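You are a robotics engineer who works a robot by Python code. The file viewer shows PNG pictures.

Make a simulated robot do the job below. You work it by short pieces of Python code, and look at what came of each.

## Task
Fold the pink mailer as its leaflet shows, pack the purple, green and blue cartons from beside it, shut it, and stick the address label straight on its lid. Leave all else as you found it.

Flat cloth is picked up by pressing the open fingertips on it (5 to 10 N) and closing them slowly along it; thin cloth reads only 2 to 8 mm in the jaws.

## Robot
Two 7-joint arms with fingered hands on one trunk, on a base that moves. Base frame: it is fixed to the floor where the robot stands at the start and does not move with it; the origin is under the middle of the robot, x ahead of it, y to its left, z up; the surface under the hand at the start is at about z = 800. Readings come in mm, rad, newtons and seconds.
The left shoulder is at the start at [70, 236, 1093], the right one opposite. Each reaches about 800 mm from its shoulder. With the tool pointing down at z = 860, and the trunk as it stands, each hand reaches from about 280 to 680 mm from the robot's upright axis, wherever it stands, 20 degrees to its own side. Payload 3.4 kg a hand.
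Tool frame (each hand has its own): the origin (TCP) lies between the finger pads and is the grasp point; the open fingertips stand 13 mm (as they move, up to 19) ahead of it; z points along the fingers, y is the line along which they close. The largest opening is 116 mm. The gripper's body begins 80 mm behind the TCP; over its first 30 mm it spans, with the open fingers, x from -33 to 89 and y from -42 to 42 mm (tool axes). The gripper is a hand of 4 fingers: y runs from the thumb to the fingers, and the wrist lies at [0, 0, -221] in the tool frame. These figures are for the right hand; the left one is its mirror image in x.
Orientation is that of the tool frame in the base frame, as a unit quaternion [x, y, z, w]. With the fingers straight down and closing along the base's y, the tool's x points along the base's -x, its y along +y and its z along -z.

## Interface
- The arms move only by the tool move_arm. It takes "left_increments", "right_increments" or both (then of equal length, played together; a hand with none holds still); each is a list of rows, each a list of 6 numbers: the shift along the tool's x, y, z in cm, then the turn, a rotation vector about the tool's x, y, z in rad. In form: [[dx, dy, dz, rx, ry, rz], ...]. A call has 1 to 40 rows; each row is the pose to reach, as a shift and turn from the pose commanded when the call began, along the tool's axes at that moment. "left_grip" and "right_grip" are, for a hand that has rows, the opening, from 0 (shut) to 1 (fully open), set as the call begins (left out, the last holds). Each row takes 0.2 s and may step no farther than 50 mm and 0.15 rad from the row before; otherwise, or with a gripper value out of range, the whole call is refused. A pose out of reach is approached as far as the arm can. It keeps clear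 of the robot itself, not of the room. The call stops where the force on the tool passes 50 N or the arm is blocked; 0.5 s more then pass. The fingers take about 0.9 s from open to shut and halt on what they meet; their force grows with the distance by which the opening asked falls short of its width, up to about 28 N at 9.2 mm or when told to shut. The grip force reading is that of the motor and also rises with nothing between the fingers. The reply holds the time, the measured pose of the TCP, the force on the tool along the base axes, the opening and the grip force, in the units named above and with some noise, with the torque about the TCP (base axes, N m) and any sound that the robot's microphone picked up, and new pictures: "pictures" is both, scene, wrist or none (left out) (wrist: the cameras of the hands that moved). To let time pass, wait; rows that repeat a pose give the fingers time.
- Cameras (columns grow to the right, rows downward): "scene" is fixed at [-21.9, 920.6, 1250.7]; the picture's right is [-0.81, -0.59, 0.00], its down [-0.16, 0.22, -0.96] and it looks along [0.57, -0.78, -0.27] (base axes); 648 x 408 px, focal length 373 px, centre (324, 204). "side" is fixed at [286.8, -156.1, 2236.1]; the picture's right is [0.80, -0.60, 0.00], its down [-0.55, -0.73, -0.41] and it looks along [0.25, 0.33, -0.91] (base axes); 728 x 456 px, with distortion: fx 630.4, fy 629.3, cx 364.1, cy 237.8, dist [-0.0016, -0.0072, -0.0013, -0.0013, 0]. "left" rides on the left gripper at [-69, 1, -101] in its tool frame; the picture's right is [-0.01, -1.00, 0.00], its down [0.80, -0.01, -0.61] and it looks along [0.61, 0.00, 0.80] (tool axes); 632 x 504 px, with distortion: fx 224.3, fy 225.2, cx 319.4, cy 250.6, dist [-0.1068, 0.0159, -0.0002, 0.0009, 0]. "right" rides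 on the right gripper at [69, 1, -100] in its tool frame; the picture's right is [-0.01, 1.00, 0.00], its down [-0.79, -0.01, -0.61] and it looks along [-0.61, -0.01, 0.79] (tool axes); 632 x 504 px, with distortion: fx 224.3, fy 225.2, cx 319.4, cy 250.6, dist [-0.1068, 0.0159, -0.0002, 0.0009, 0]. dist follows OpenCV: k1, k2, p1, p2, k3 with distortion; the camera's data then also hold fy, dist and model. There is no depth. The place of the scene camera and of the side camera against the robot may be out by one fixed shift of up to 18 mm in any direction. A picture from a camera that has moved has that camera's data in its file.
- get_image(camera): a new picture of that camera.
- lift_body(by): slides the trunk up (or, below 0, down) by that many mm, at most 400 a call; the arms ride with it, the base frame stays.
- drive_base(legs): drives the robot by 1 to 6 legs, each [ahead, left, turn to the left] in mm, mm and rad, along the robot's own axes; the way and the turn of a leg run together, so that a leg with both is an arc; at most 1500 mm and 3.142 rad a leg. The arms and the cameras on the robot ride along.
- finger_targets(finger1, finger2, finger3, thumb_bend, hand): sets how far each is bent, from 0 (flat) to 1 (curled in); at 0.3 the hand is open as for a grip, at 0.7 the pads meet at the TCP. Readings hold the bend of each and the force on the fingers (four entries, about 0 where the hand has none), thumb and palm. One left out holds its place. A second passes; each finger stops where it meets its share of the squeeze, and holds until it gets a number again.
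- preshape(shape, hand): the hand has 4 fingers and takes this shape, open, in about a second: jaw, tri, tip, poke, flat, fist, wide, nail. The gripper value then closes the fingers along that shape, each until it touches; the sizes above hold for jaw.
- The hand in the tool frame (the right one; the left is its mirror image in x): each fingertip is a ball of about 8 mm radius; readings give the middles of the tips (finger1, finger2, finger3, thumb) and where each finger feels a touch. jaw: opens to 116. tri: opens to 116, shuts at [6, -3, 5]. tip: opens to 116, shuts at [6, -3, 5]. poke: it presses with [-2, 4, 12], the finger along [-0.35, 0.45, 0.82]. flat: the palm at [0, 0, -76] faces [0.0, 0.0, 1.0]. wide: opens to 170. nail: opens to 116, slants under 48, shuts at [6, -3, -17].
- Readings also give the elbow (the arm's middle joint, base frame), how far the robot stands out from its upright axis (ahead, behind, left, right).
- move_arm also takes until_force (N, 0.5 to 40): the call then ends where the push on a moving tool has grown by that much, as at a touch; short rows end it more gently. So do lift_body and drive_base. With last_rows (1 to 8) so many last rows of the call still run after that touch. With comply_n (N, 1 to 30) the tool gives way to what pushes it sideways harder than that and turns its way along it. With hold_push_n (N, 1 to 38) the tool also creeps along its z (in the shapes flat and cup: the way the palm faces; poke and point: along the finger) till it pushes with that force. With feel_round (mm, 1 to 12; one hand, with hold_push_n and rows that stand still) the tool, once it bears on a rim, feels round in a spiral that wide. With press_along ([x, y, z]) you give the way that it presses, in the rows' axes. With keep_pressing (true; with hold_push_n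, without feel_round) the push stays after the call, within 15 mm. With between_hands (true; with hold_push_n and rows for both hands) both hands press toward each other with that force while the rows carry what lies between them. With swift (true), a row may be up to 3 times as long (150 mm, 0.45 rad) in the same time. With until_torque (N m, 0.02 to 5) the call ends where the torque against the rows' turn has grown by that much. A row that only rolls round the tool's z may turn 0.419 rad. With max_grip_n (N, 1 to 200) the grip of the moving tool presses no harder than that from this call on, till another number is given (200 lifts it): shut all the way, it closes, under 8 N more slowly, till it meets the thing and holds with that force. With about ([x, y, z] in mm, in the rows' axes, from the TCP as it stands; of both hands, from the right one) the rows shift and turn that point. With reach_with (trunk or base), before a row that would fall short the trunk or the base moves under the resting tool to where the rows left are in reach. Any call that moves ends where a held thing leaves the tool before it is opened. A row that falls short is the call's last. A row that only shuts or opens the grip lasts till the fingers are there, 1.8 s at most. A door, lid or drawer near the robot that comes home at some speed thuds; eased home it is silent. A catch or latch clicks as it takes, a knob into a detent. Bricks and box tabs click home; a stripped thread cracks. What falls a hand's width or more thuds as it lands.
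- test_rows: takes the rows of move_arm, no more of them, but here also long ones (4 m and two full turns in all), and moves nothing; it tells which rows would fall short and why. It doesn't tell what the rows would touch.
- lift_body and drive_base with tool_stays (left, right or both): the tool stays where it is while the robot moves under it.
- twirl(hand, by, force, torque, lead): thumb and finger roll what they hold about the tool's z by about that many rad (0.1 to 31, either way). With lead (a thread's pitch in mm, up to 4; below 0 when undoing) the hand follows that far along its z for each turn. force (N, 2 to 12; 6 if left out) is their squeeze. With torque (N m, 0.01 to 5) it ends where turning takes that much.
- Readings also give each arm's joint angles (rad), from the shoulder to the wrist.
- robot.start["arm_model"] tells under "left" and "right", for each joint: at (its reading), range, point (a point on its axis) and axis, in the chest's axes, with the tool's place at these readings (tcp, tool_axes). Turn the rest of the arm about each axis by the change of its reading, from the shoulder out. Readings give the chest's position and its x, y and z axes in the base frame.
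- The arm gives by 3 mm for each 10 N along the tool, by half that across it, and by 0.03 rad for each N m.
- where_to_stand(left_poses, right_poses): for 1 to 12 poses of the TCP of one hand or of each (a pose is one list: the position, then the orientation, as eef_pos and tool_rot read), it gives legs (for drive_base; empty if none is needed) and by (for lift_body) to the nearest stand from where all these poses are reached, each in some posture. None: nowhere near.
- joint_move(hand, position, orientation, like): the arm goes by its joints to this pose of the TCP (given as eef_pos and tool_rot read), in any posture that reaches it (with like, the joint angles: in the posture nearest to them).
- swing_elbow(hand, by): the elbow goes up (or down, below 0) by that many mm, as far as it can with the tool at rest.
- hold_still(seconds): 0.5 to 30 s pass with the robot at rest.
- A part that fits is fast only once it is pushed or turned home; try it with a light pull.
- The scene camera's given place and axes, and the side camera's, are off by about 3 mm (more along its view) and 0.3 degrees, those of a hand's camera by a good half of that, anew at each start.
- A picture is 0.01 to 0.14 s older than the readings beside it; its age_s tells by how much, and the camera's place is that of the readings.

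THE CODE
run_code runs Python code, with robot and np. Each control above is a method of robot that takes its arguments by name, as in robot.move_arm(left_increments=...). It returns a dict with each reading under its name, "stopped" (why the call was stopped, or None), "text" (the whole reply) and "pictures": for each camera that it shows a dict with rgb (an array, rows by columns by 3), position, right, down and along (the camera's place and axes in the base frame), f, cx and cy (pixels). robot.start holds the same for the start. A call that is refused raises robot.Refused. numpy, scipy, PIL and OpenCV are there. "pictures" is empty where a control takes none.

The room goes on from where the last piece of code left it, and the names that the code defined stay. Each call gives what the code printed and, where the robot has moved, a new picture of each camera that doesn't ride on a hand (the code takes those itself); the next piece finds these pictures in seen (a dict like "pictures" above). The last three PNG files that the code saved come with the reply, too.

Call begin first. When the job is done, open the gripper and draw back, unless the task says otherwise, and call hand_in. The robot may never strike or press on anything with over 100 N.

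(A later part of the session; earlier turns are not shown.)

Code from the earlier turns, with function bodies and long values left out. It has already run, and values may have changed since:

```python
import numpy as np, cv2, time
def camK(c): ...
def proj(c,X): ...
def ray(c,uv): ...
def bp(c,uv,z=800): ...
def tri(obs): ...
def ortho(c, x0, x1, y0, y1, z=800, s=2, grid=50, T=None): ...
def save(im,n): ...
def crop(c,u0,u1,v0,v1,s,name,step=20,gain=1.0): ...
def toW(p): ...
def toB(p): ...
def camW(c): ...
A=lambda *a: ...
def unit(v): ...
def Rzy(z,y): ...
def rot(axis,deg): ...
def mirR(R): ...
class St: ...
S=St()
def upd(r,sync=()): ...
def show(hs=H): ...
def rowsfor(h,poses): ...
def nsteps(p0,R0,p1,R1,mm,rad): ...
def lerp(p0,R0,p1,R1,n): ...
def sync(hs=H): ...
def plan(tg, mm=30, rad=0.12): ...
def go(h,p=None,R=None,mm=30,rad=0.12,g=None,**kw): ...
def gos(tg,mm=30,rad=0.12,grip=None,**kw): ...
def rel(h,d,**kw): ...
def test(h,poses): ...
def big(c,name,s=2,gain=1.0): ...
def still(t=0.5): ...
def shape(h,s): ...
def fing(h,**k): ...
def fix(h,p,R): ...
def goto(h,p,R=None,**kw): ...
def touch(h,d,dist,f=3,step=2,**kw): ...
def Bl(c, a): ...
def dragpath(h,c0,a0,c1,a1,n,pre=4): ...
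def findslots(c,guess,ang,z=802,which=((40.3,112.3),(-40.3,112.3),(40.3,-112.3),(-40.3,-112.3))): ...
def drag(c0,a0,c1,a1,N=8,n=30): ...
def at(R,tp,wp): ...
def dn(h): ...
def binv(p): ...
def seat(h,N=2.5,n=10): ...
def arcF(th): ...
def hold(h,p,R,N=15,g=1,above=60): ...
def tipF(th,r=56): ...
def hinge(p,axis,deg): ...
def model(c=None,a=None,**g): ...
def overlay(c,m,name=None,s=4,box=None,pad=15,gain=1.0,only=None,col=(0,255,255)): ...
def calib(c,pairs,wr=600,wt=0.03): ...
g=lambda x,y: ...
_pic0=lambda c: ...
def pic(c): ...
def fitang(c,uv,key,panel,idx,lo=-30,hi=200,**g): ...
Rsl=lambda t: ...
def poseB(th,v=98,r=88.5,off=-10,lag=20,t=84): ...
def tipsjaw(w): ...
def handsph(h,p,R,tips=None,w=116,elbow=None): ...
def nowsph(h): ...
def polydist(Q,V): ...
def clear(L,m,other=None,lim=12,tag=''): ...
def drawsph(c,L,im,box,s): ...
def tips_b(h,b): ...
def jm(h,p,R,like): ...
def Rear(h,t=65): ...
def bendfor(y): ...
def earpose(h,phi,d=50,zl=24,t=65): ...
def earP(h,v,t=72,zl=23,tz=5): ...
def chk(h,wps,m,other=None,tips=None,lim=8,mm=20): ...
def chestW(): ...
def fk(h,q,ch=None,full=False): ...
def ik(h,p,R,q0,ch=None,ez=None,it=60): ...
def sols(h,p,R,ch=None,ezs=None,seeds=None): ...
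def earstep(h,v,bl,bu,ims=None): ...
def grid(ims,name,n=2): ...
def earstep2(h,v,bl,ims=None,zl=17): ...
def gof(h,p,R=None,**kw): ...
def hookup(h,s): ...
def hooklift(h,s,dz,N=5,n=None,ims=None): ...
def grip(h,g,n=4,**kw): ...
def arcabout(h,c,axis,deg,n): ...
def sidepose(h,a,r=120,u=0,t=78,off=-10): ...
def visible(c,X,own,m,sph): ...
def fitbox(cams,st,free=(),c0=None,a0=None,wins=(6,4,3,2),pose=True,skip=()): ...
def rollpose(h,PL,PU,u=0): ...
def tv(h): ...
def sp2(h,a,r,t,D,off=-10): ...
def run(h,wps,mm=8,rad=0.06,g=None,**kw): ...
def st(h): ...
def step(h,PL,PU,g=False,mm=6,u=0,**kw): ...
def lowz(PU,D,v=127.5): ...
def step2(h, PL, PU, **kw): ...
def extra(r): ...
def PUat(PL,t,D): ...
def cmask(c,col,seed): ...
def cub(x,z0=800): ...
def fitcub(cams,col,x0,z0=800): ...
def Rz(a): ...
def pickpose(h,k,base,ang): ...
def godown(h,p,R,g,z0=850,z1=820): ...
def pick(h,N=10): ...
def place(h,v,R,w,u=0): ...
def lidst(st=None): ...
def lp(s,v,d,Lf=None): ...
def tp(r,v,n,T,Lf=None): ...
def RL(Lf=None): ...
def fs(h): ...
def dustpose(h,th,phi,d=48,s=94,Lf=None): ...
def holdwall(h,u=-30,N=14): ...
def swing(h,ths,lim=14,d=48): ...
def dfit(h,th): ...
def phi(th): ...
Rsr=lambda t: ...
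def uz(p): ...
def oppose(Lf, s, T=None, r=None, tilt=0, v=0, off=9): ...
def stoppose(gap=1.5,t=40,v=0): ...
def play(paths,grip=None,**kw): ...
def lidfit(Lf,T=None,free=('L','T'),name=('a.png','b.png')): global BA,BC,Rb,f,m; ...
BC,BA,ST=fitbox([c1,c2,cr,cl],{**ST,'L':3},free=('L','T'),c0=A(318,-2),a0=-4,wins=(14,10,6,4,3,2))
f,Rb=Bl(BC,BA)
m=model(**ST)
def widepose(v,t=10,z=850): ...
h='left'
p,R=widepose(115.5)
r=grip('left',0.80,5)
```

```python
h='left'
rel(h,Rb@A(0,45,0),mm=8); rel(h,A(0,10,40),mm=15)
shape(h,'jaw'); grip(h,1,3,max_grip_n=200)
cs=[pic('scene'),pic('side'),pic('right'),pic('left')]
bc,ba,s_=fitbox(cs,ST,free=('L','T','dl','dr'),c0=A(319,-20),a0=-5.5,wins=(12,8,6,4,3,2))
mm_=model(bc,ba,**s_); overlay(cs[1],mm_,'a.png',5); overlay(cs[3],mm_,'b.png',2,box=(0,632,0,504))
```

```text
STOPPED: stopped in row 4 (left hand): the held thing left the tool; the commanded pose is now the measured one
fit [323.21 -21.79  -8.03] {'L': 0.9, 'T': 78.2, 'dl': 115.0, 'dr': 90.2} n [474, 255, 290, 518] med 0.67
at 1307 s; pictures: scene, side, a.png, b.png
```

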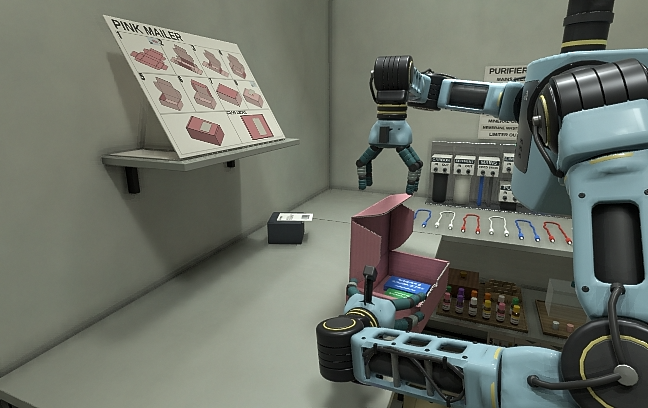

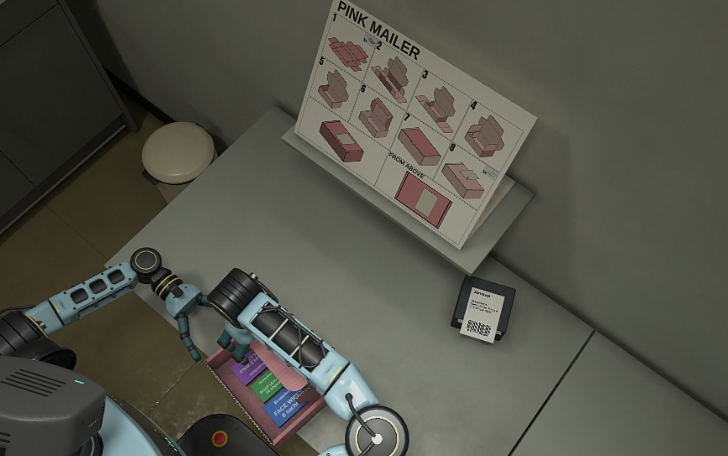

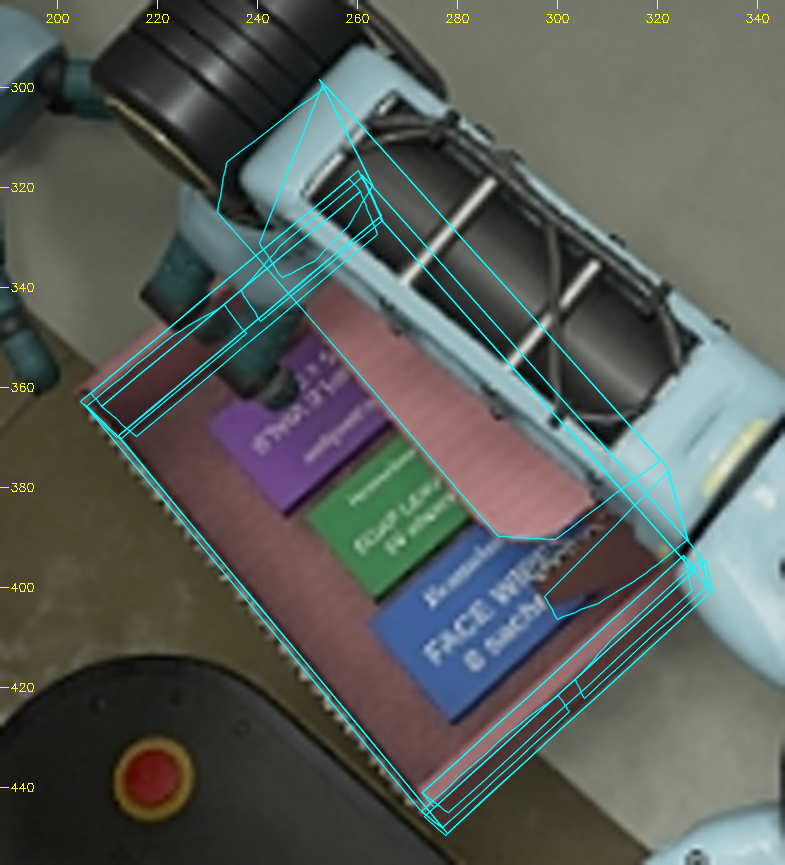

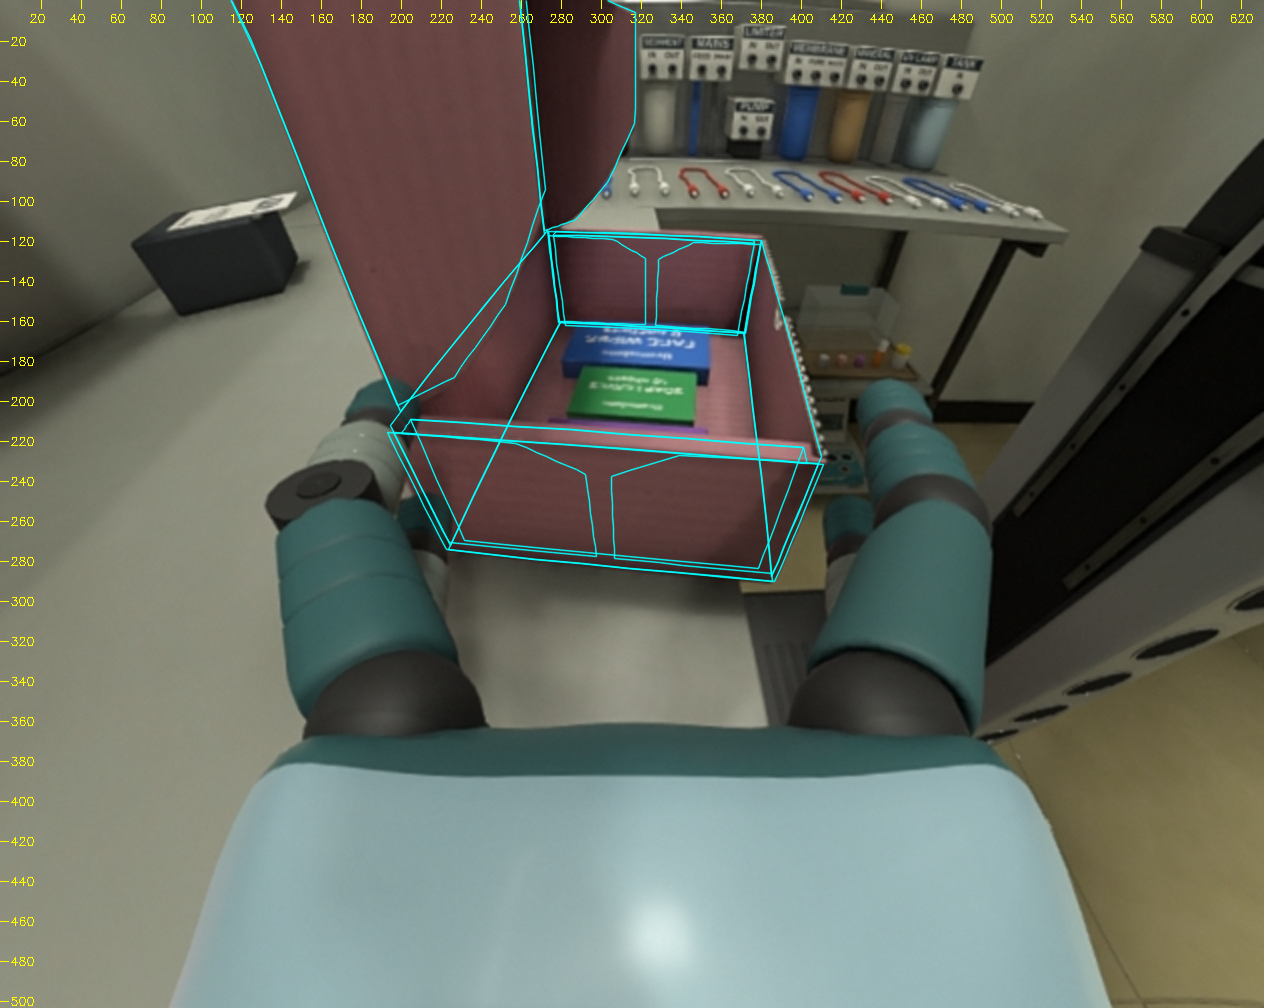

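```python
bc,ba,s_=fitbox(cs,ST,free=('L','T'),c0=A(322,-19),a0=-7.5,wins=(5,4,3,2))
def setbox(bc,ba,s_=None):
    global BC,BA,f,Rb,m,ST
    BC=np.array(bc); BA=ba
    if s_ is not None: ST=dict(s_)
    f,Rb=Bl(BC,BA)[:2]; m=model(BC,BA,**ST)
setbox(bc,ba,s_)
overlay(cs[1],m,'a.png',5); overlay(cs[3],m,'b.png',2,box=(0,632,0,504))
def presspose(w=90,uc=10,v=117.5,z=874.5+8,t=45):
    R=stoppose(t=t)[1]; return at(R,(-19,0,5),f(uc,v,z)),R
p,R=presspose(z=895)
chk('left',[(p+A(0,30,10),R),(p,R),presspose()],m,other=nowsph('right'),tips=[(-a,b,c) for a,b,c in tipsjaw(84)])
test('left',[(p+A(0,30,10),R),(p,R),presspose(),(presspose()[0]+A(70,0,0),R)]); None
```

```text
fit [323.16 -21.72  -8.09] {'L': 0.9, 'T': 78.2} n [479, 250, 291, 503] med 0.66
chk n=9: tip0/pl:1@8 tip3/pl:1@8 tip0/sl:1@8 tip3/sl:1@8 tip0/dl:3@7 tip3/il:3@8 tip0/il:3@8 tip0/eBl:4@8 tip3/eFl:4@8 mid3/pl:5@8
every row is in reach
left fingertips at the last pose, as now bent (base frame): [[419.0, 334.0, 883.0], [417.0, 361.0, 857.0], [286.0, 349.0, 856.0], [288.0, 321.0, 883.0]]
at 1307 s; pictures: scene, side, a.png, b.png
```

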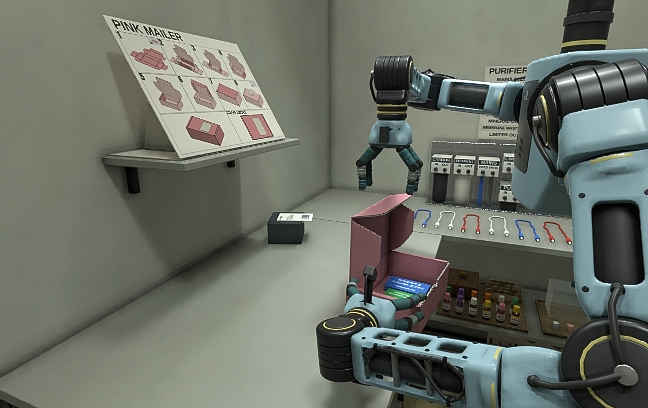

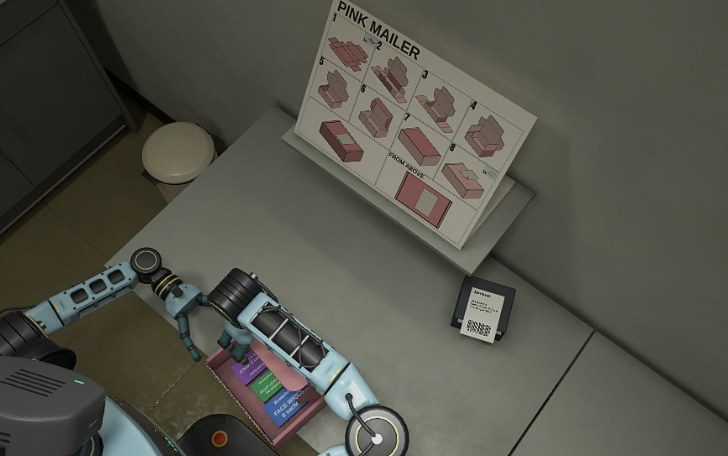

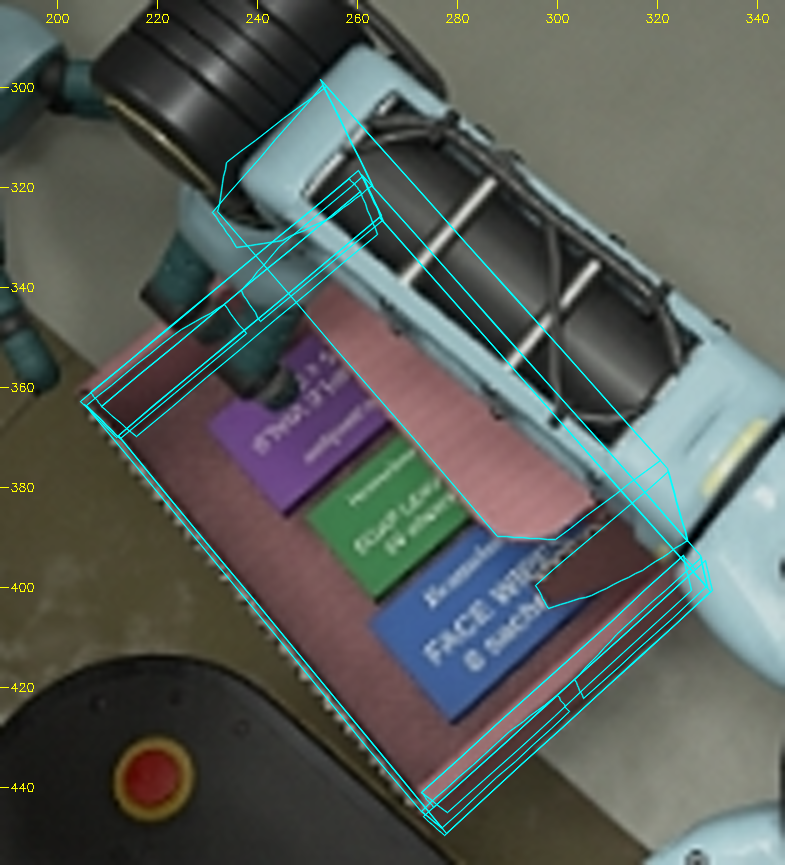

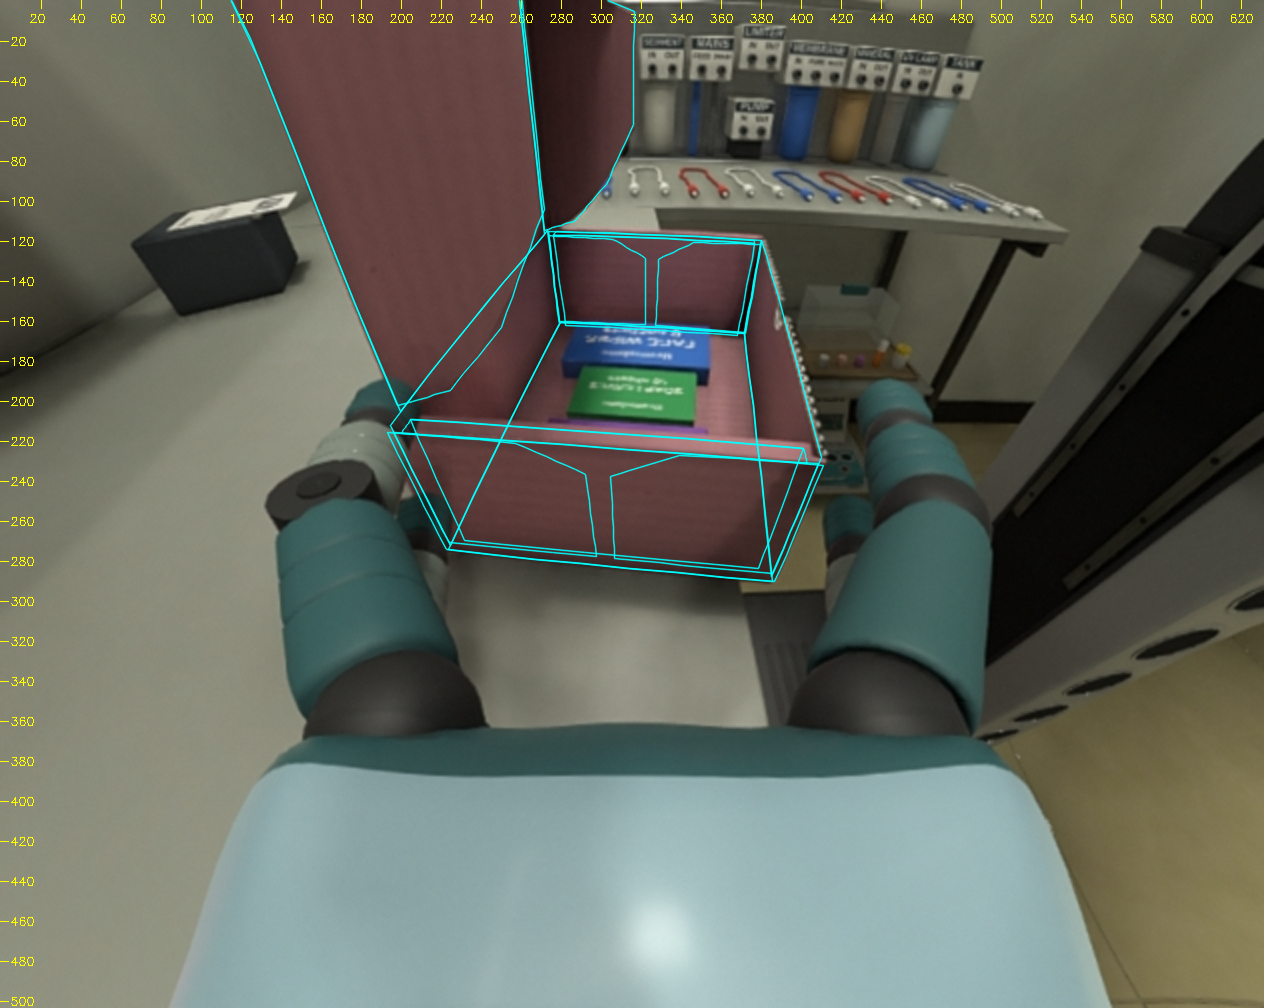

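```python
h='left'
p,R=presspose(z=893,v=119)
gos({h:[(p+A(0,30,10),R)]},mm=15,rad=0.08,grip={h:84/116})
r=go(h,p,R,mm=5,until_force=2); fix(h,p,R); st(h)
cl=pic('left'); overlay(cl,m,'a.png',2,box=(0,632,0,504),only=('pl','F','dl','sl')); big(cl,'b.png')
```

```text
left F [-0.   1.   0.5] err [-2.1  1.7 -0. ] w 82.3 ff [0.0, 0.0, 0.1, 0.0, 0.0, 0.0] tips [[57.3, 119.8, 91.4], [58.5, 147.1, 65.0], [-40.7, 148.4, 65.6], [-40.4, 121.0, 93.1]]
at 1312 s; pictures: scene, side, a.png, b.png
```

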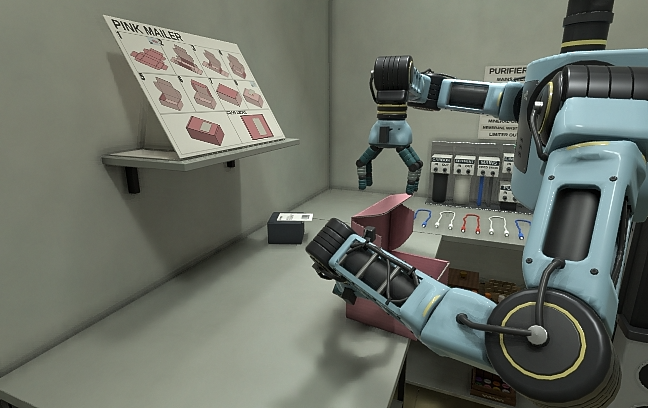

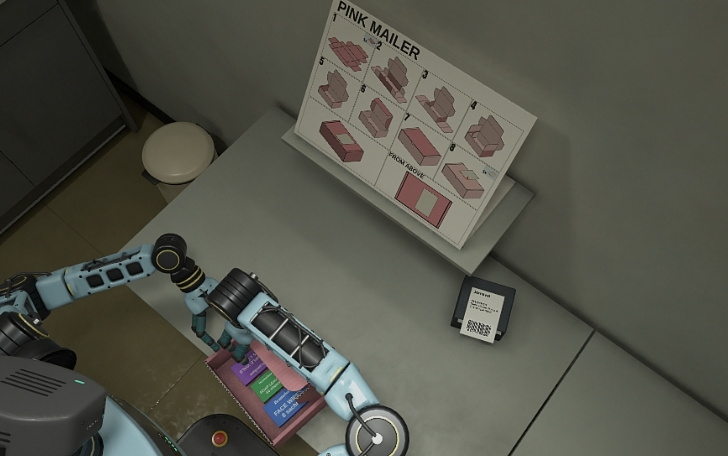

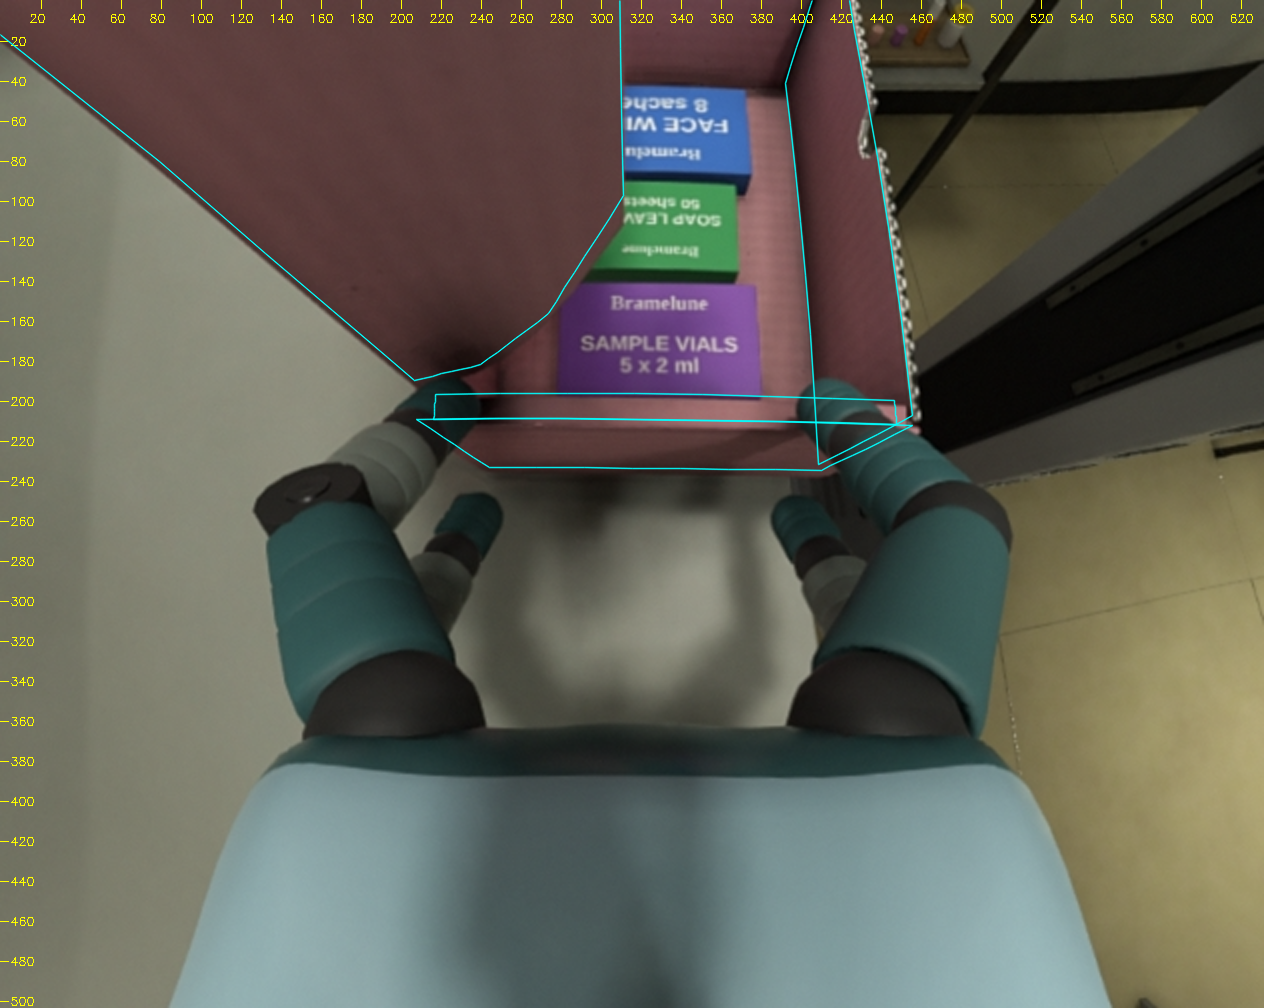

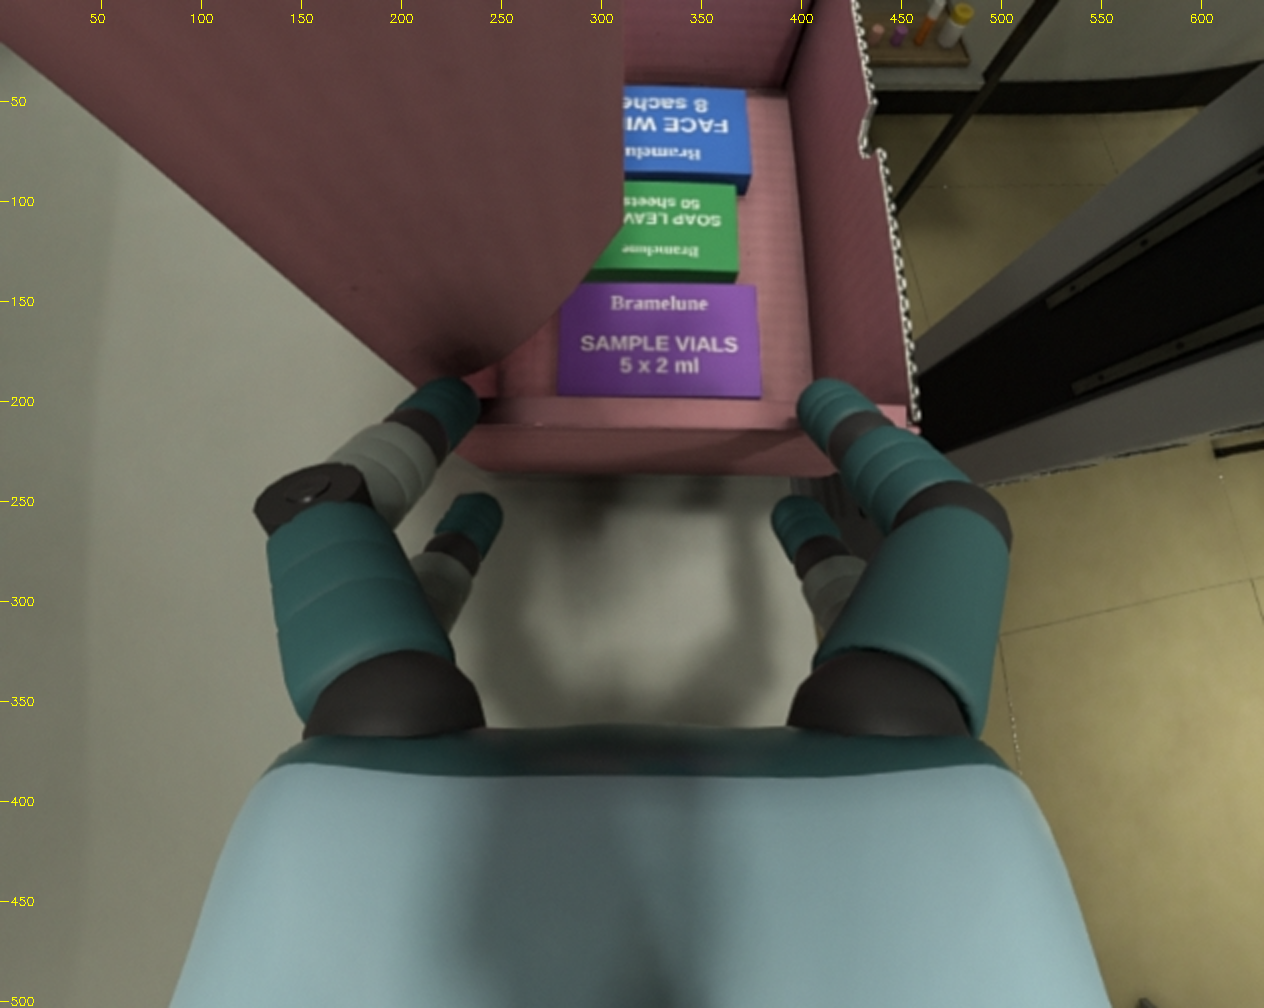

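```python
h='left'
rel(h,Rb@A(0,-2,0),mm=2)
r=touch(h,A(0,0,-1),16,f=2,step=1.5); print(r.get('stopped')); st(h); print(S.r['left_touch'])
sync(h)
r=play({h:[(S.cp[h],S.cR[h])]*6},hold_push_n=8,press_along=dn(h)); st(h); print(S.r['left_touch'], S.r['left_torque'])
big(pic('left'),'b.png')
```

```text
STOPPED: stopped in row 8 (left hand): the force on the tool changed by as much as was asked; the commanded pose now lies on the row's line, as far along as the tool got
stopped in row 8 (left hand): the force on the tool changed by as much as was asked; the commanded pose now lies on the row's line, as far along as the tool got
left F [-0.3 -0.7  0.1] err [0. 0. 0.] w 82.3 ff [0.0, 0.0, 0.0, 0.0, 0.0, 0.0] tips [[59.8, 116.3, 85.0], [61.0, 143.6, 58.7], [-38.2, 144.7, 59.2], [-37.9, 117.3, 86.6]]
Traceback (most recent call last):
  File "code164", line 3, in <module>
    r=touch(h,A(0,0,-1),16,f=2,step=1.5); print(r.get('stopped')); st(h); print(S.r['left_touch'])
                                                                                ~~~^^^^^^^^^^^^^^
KeyError: 'left_touch'
at 1314 s; pictures: scene, side
```

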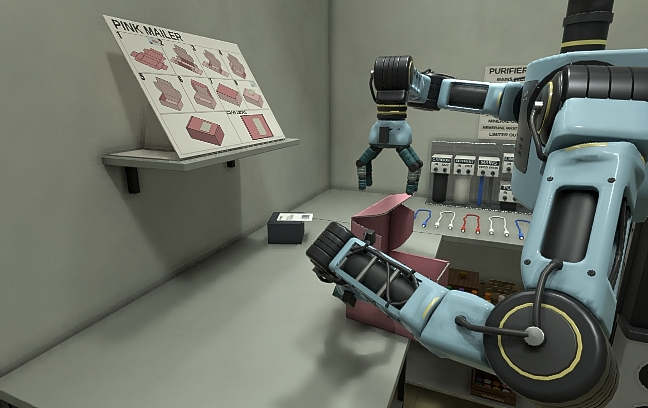

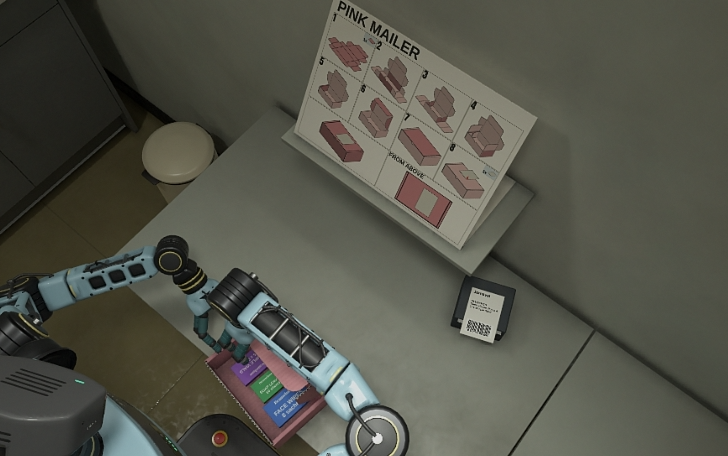

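```python
h='left'
r=play({h:[(S.cp[h],S.cR[h])]*7},hold_push_n=8,press_along=dn(h)); st(h); print(S.r.get('left_touch'), S.r['left_torque'], S.r['left_mean force'])
big(pic('left'),'b.png')
```

```text
left F [1.2 0.5 9.3] err [0. 0. 0.] w 85.5 ff [3.9, 0.0, 0.0, 0.0, 5.0, 0.0] tips [[60.2, 116.6, 84.8], [61.4, 143.6, 58.2], [-37.8, 144.7, 58.5], [-39.3, 116.6, 85.7]]
[[-13.9, 54.8, 12.0], None, None, [-13.8, -54.7, 12.2]] [-0.18, 0.03, -0.03] [-0.28, -0.3, 7.47]
at 1316 s; pictures: scene, side, b.png
```

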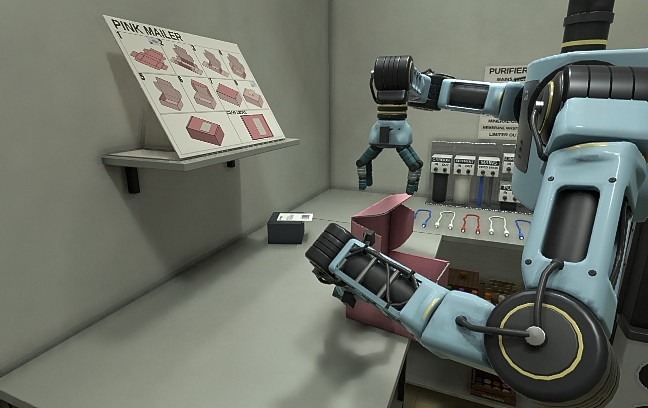

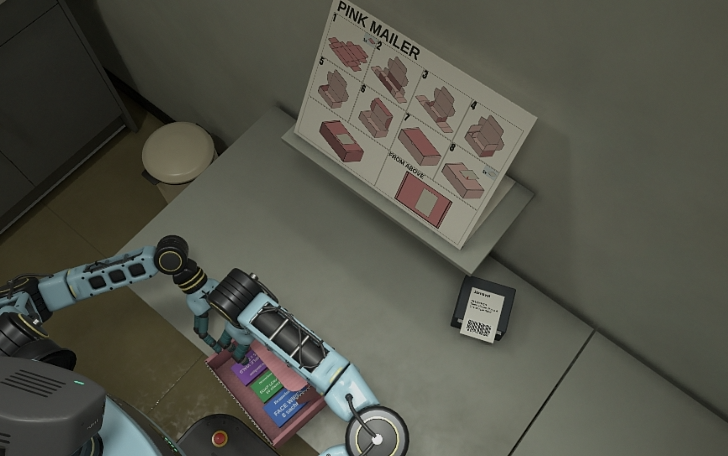

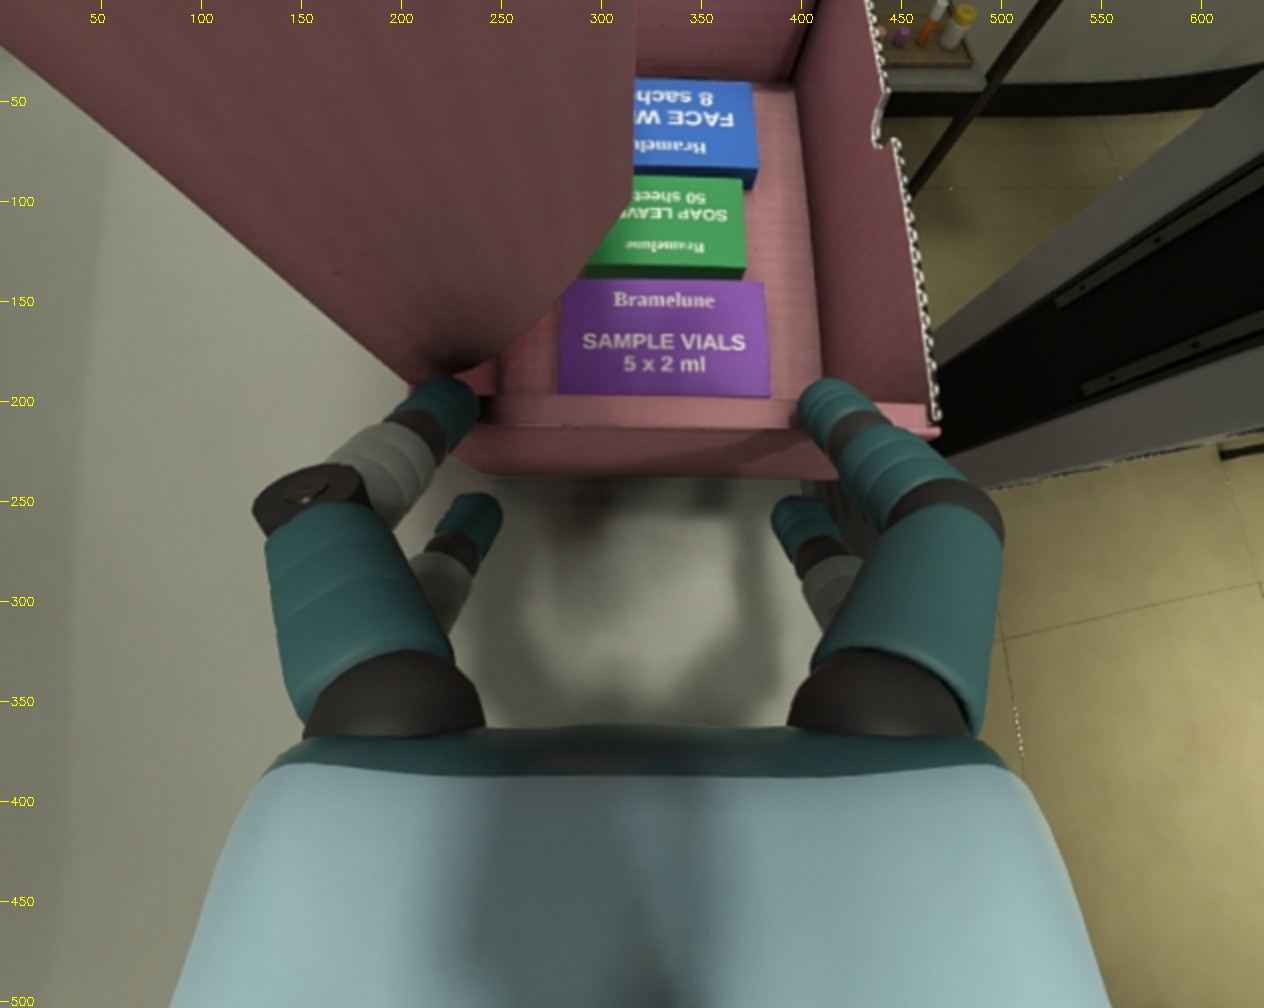

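```python
h='left'
sync(h); rel(h,A(0,0,9),mm=3)
p,R=presspose(z=892,v=118.5,t=25,uc=5)
go(h,p,R,mm=6,rad=0.06); fix(h,p,R); st(h)
r=touch(h,A(0,0,-1),16,f=2,step=1.5); st(h)
r=play({h:[(S.cp[h],S.cR[h])]*7},hold_push_n=8,press_along=dn(h)); st(h); print(S.r.get('left_touch'), S.r['left_fingertips'], S.r['left_mean force'])
big(pic('left'),'b.png')
```

```text
left F [-0.1  0.5 -0.2] err [-0.7  0.2 -1.2] w 83.8 ff [0.0, 0.0, 0.0, 0.0, 0.1, 0.0] tips [[53.5, 117.8, 90.1], [55.1, 134.3, 56.0], [-44.1, 135.6, 54.9], [-46.5, 119.6, 90.5]]
  STOPPED: stopped in row 7 (left hand): the force on the tool changed by as much as was asked; the commanded pose now lies on the row's line, as far along as the tool got
left F [-0.3  0.1  0.1] err [0. 0. 0.] w 82.7 ff [0.0, 0.0, 0.0, 0.1, 0.0, 0.1] tips [[55.0, 118.6, 83.9], [56.6, 135.0, 49.8], [-42.6, 136.4, 48.8], [-44.3, 120.6, 83.4]]
left F [1.7 0.  9.7] err [0. 0. 0.] w 85.2 ff [3.7, 0.1, 0.1, 0.0, 5.3, 0.0] tips [[54.2, 117.5, 82.2], [55.6, 133.9, 48.0], [-43.6, 134.8, 47.3], [-46.0, 118.3, 82.2]]
[[-13.8, 55.0, 12.6], None, None, [-13.7, -55.5, 11.4]] [[-19.4, 49.3, 5.7], [18.5, 50.7, 5.1], [19.5, -48.5, 4.4], [-19.1, -50.9, 4.8]] [-0.2, 0.05, 7.41]
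at 1323 s; pictures: scene, side, b.png
```

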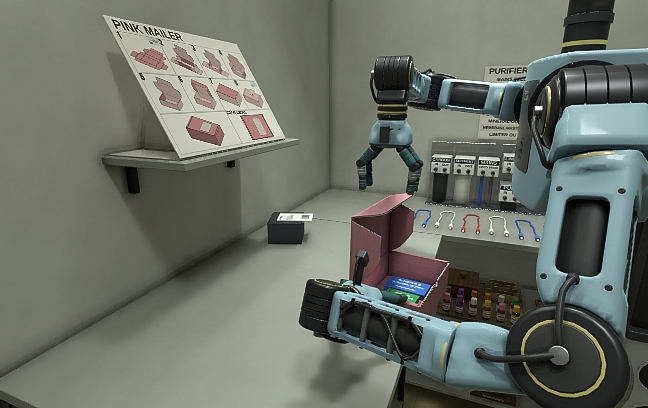

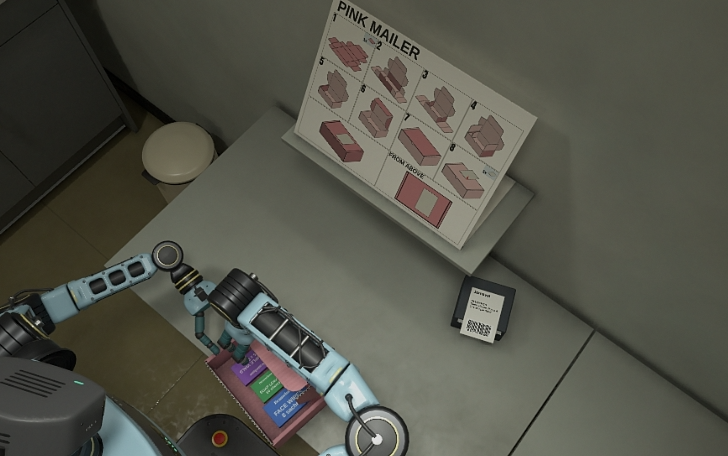

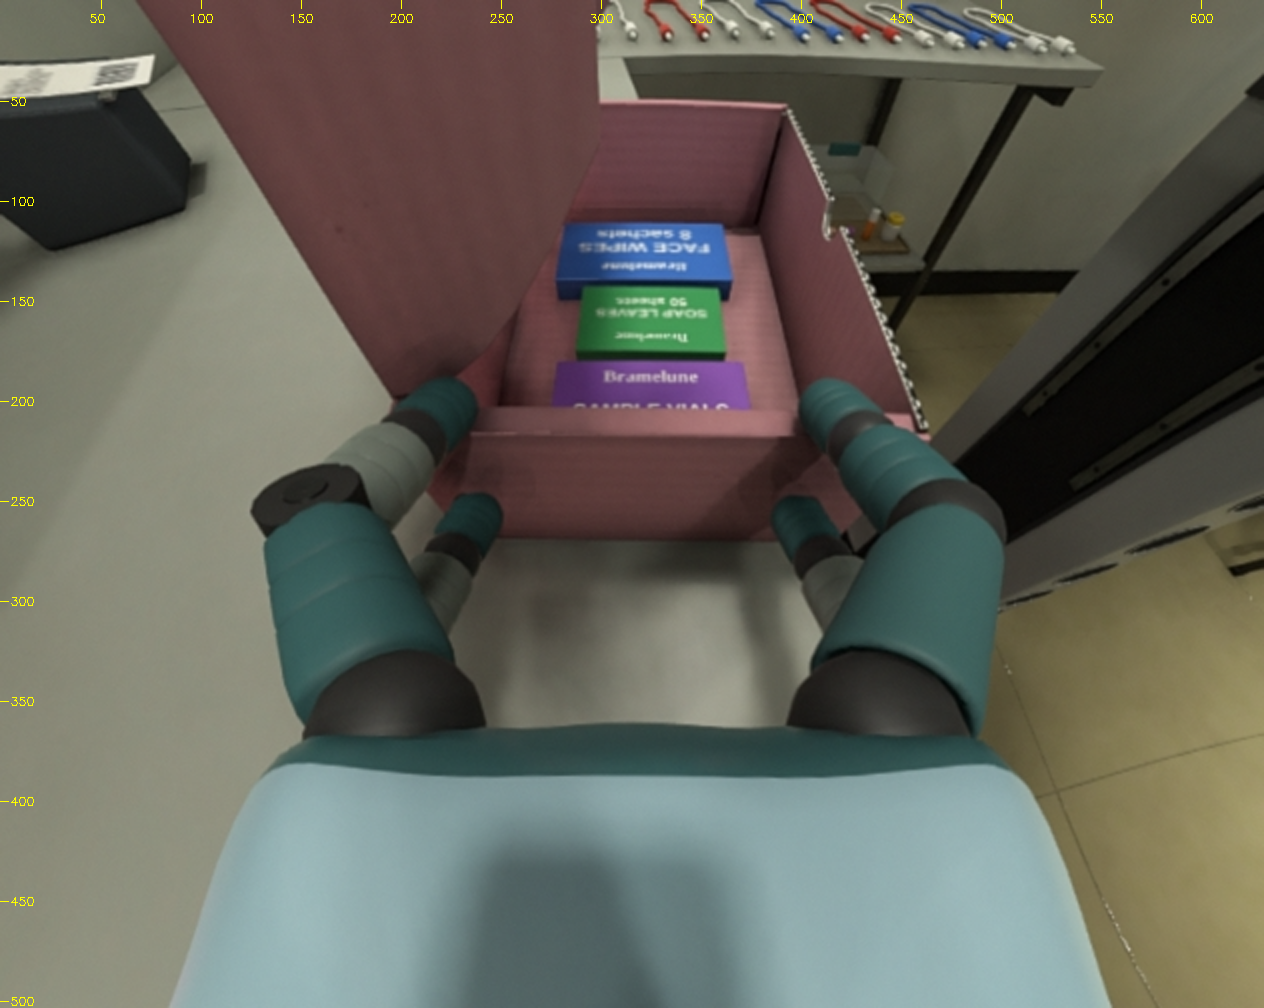

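```python
h='left'
sync(h); rel(h,A(0,0,9),mm=3)
fing(h,finger2=0.12,finger3=0.12); st(h); print(S.r['left_bend'])
p,R=presspose(z=892,v=116.5,t=12,uc=5)
go(h,p,R,mm=6,rad=0.06); fix(h,p,R); st(h)
r=touch(h,A(0,0,-1),16,f=2,step=1.5); st(h)
r=play({h:[(S.cp[h],S.cR[h])]*7},hold_push_n=8,press_along=dn(h)); st(h); print(S.r.get('left_touch'), S.r['left_fingertips'], S.r['left_mean force'])
big(pic('left'),'b.png')
```

```text
left F [0.  0.  0.8] err [-0.4 -0.1 -1.4] w 84.7 ff [0.0, 0.0, 0.1, 0.0, 0.0, 0.0] tips [[53.7, 117.2, 89.7], [78.9, 138.7, 56.9], [-68.4, 139.3, 57.4], [-44.7, 118.9, 89.9]]
[0.41, 0.22, 0.22, 0.42]
left F [-0.3  0.8  0.7] err [ 0.6 -0.7 -0.4] w 84.8 ff [0.5, 0.0, 0.0, 0.0, 0.0, 0.0] tips [[54.9, 114.9, 90.8], [87.6, 131.1, 54.9], [-76.0, 132.2, 55.6], [-43.5, 116.5, 90.8]]
  STOPPED: stopped in row 7 (left hand): the force on the tool changed by as much as was asked; the commanded pose now lies on the row's line, as far along as the tool got
left F [-0.3  0.6  1.3] err [0. 0. 0.] w 85.1 ff [0.7, 0.0, 0.0, 0.0, 0.4, 0.1] tips [[55.5, 115.1, 83.0], [88.2, 131.0, 47.0], [-75.4, 132.4, 47.6], [-42.9, 116.7, 82.9]]
left F [0.8 0.  8.8] err [0. 0. 0.] w 85.5 ff [5.5, 0.1, 0.0, 0.1, 3.2, 0.1] tips [[54.1, 115.8, 82.7], [86.7, 130.0, 46.0], [-76.9, 131.4, 46.0], [-44.6, 115.9, 81.4]]
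[[-14.4, 52.9, 8.1], None, None, [-12.7, -50.2, 6.8]] [[-19.8, 49.6, 3.9], [19.2, 82.0, -2.4], [18.7, -81.6, -3.7], [-19.0, -49.1, 4.2]] [-0.35, 0.99, 5.49]
at 1331 s; pictures: scene, side, b.png
```

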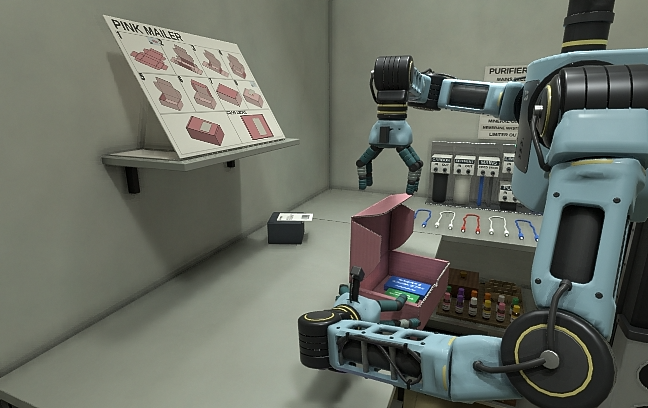

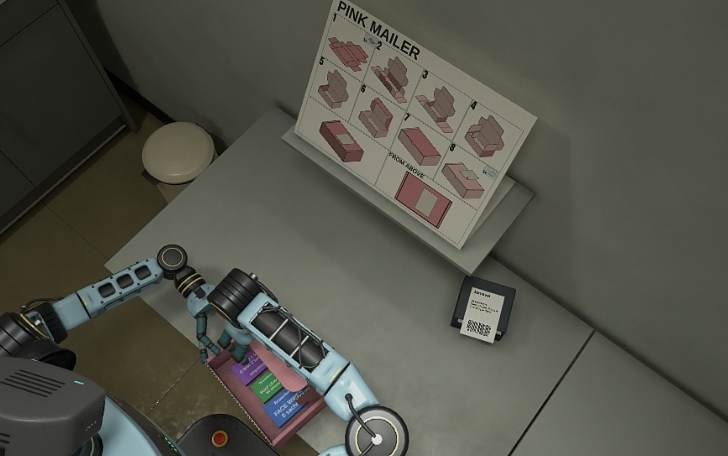

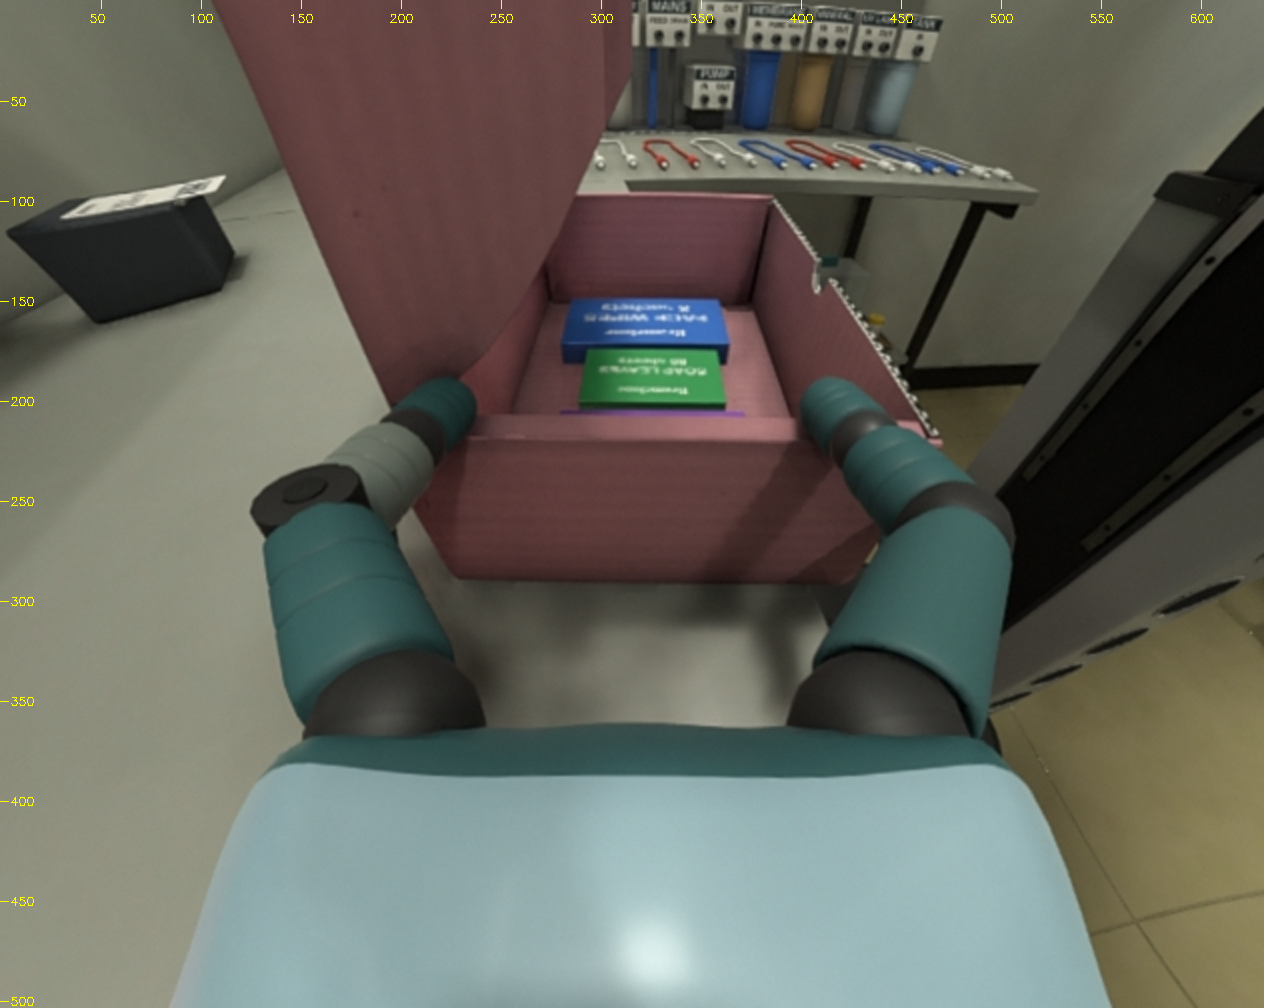

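```python
h='left'
def boxmove(h,dc,da,n,N=8,**kw):
    c=A(BC[0],BC[1],0); path=[]
    for i in range(1,n+1):
        Rr=rot([0,0,1],da*i/n); path.append((c+A(dc[0],dc[1],0)*i/n+Rr@(S.cp[h]-c),Rr@S.cR[h]))
    return play({h:path+[path[-1]]*2},hold_push_n=N,press_along=dn(h),**kw)
r=boxmove(h,(25,3),3,8); print(S.F[h].round(1),S.r['left_finger forces'])
cs=[pic('scene'),pic('side'),pic('right'),pic('left')]
bc,ba,s_=fitbox(cs,ST,free=('L','T'),c0=BC+A(24,3),a0=BA+2,wins=(10,6,4,3,2)); setbox(bc,ba,s_); st(h)
overlay(cs[1],m,'a.png',5); big(cs[3],'b.png')
```

```text
[-2.4 -0.6  6.8] [4.4, 0.0, 0.0, 0.0, 2.3, 0.0]
fit [330.28 -20.94  -8.87] {'L': 1.6, 'T': 76.7} n [538, 230, 292, 312] med 0.51
left F [-2.3 -0.9  6.8] err [0. 0. 0.] w 85.5 ff [4.4, 0.0, 0.0, 0.0, 2.3, 0.0] tips [[63.7, 121.8, 81.0], [96.1, 138.9, 45.3], [-67.2, 129.7, 45.3], [-36.4, 116.8, 80.4]]
at 1333 s; pictures: scene, side, a.png, b.png
```

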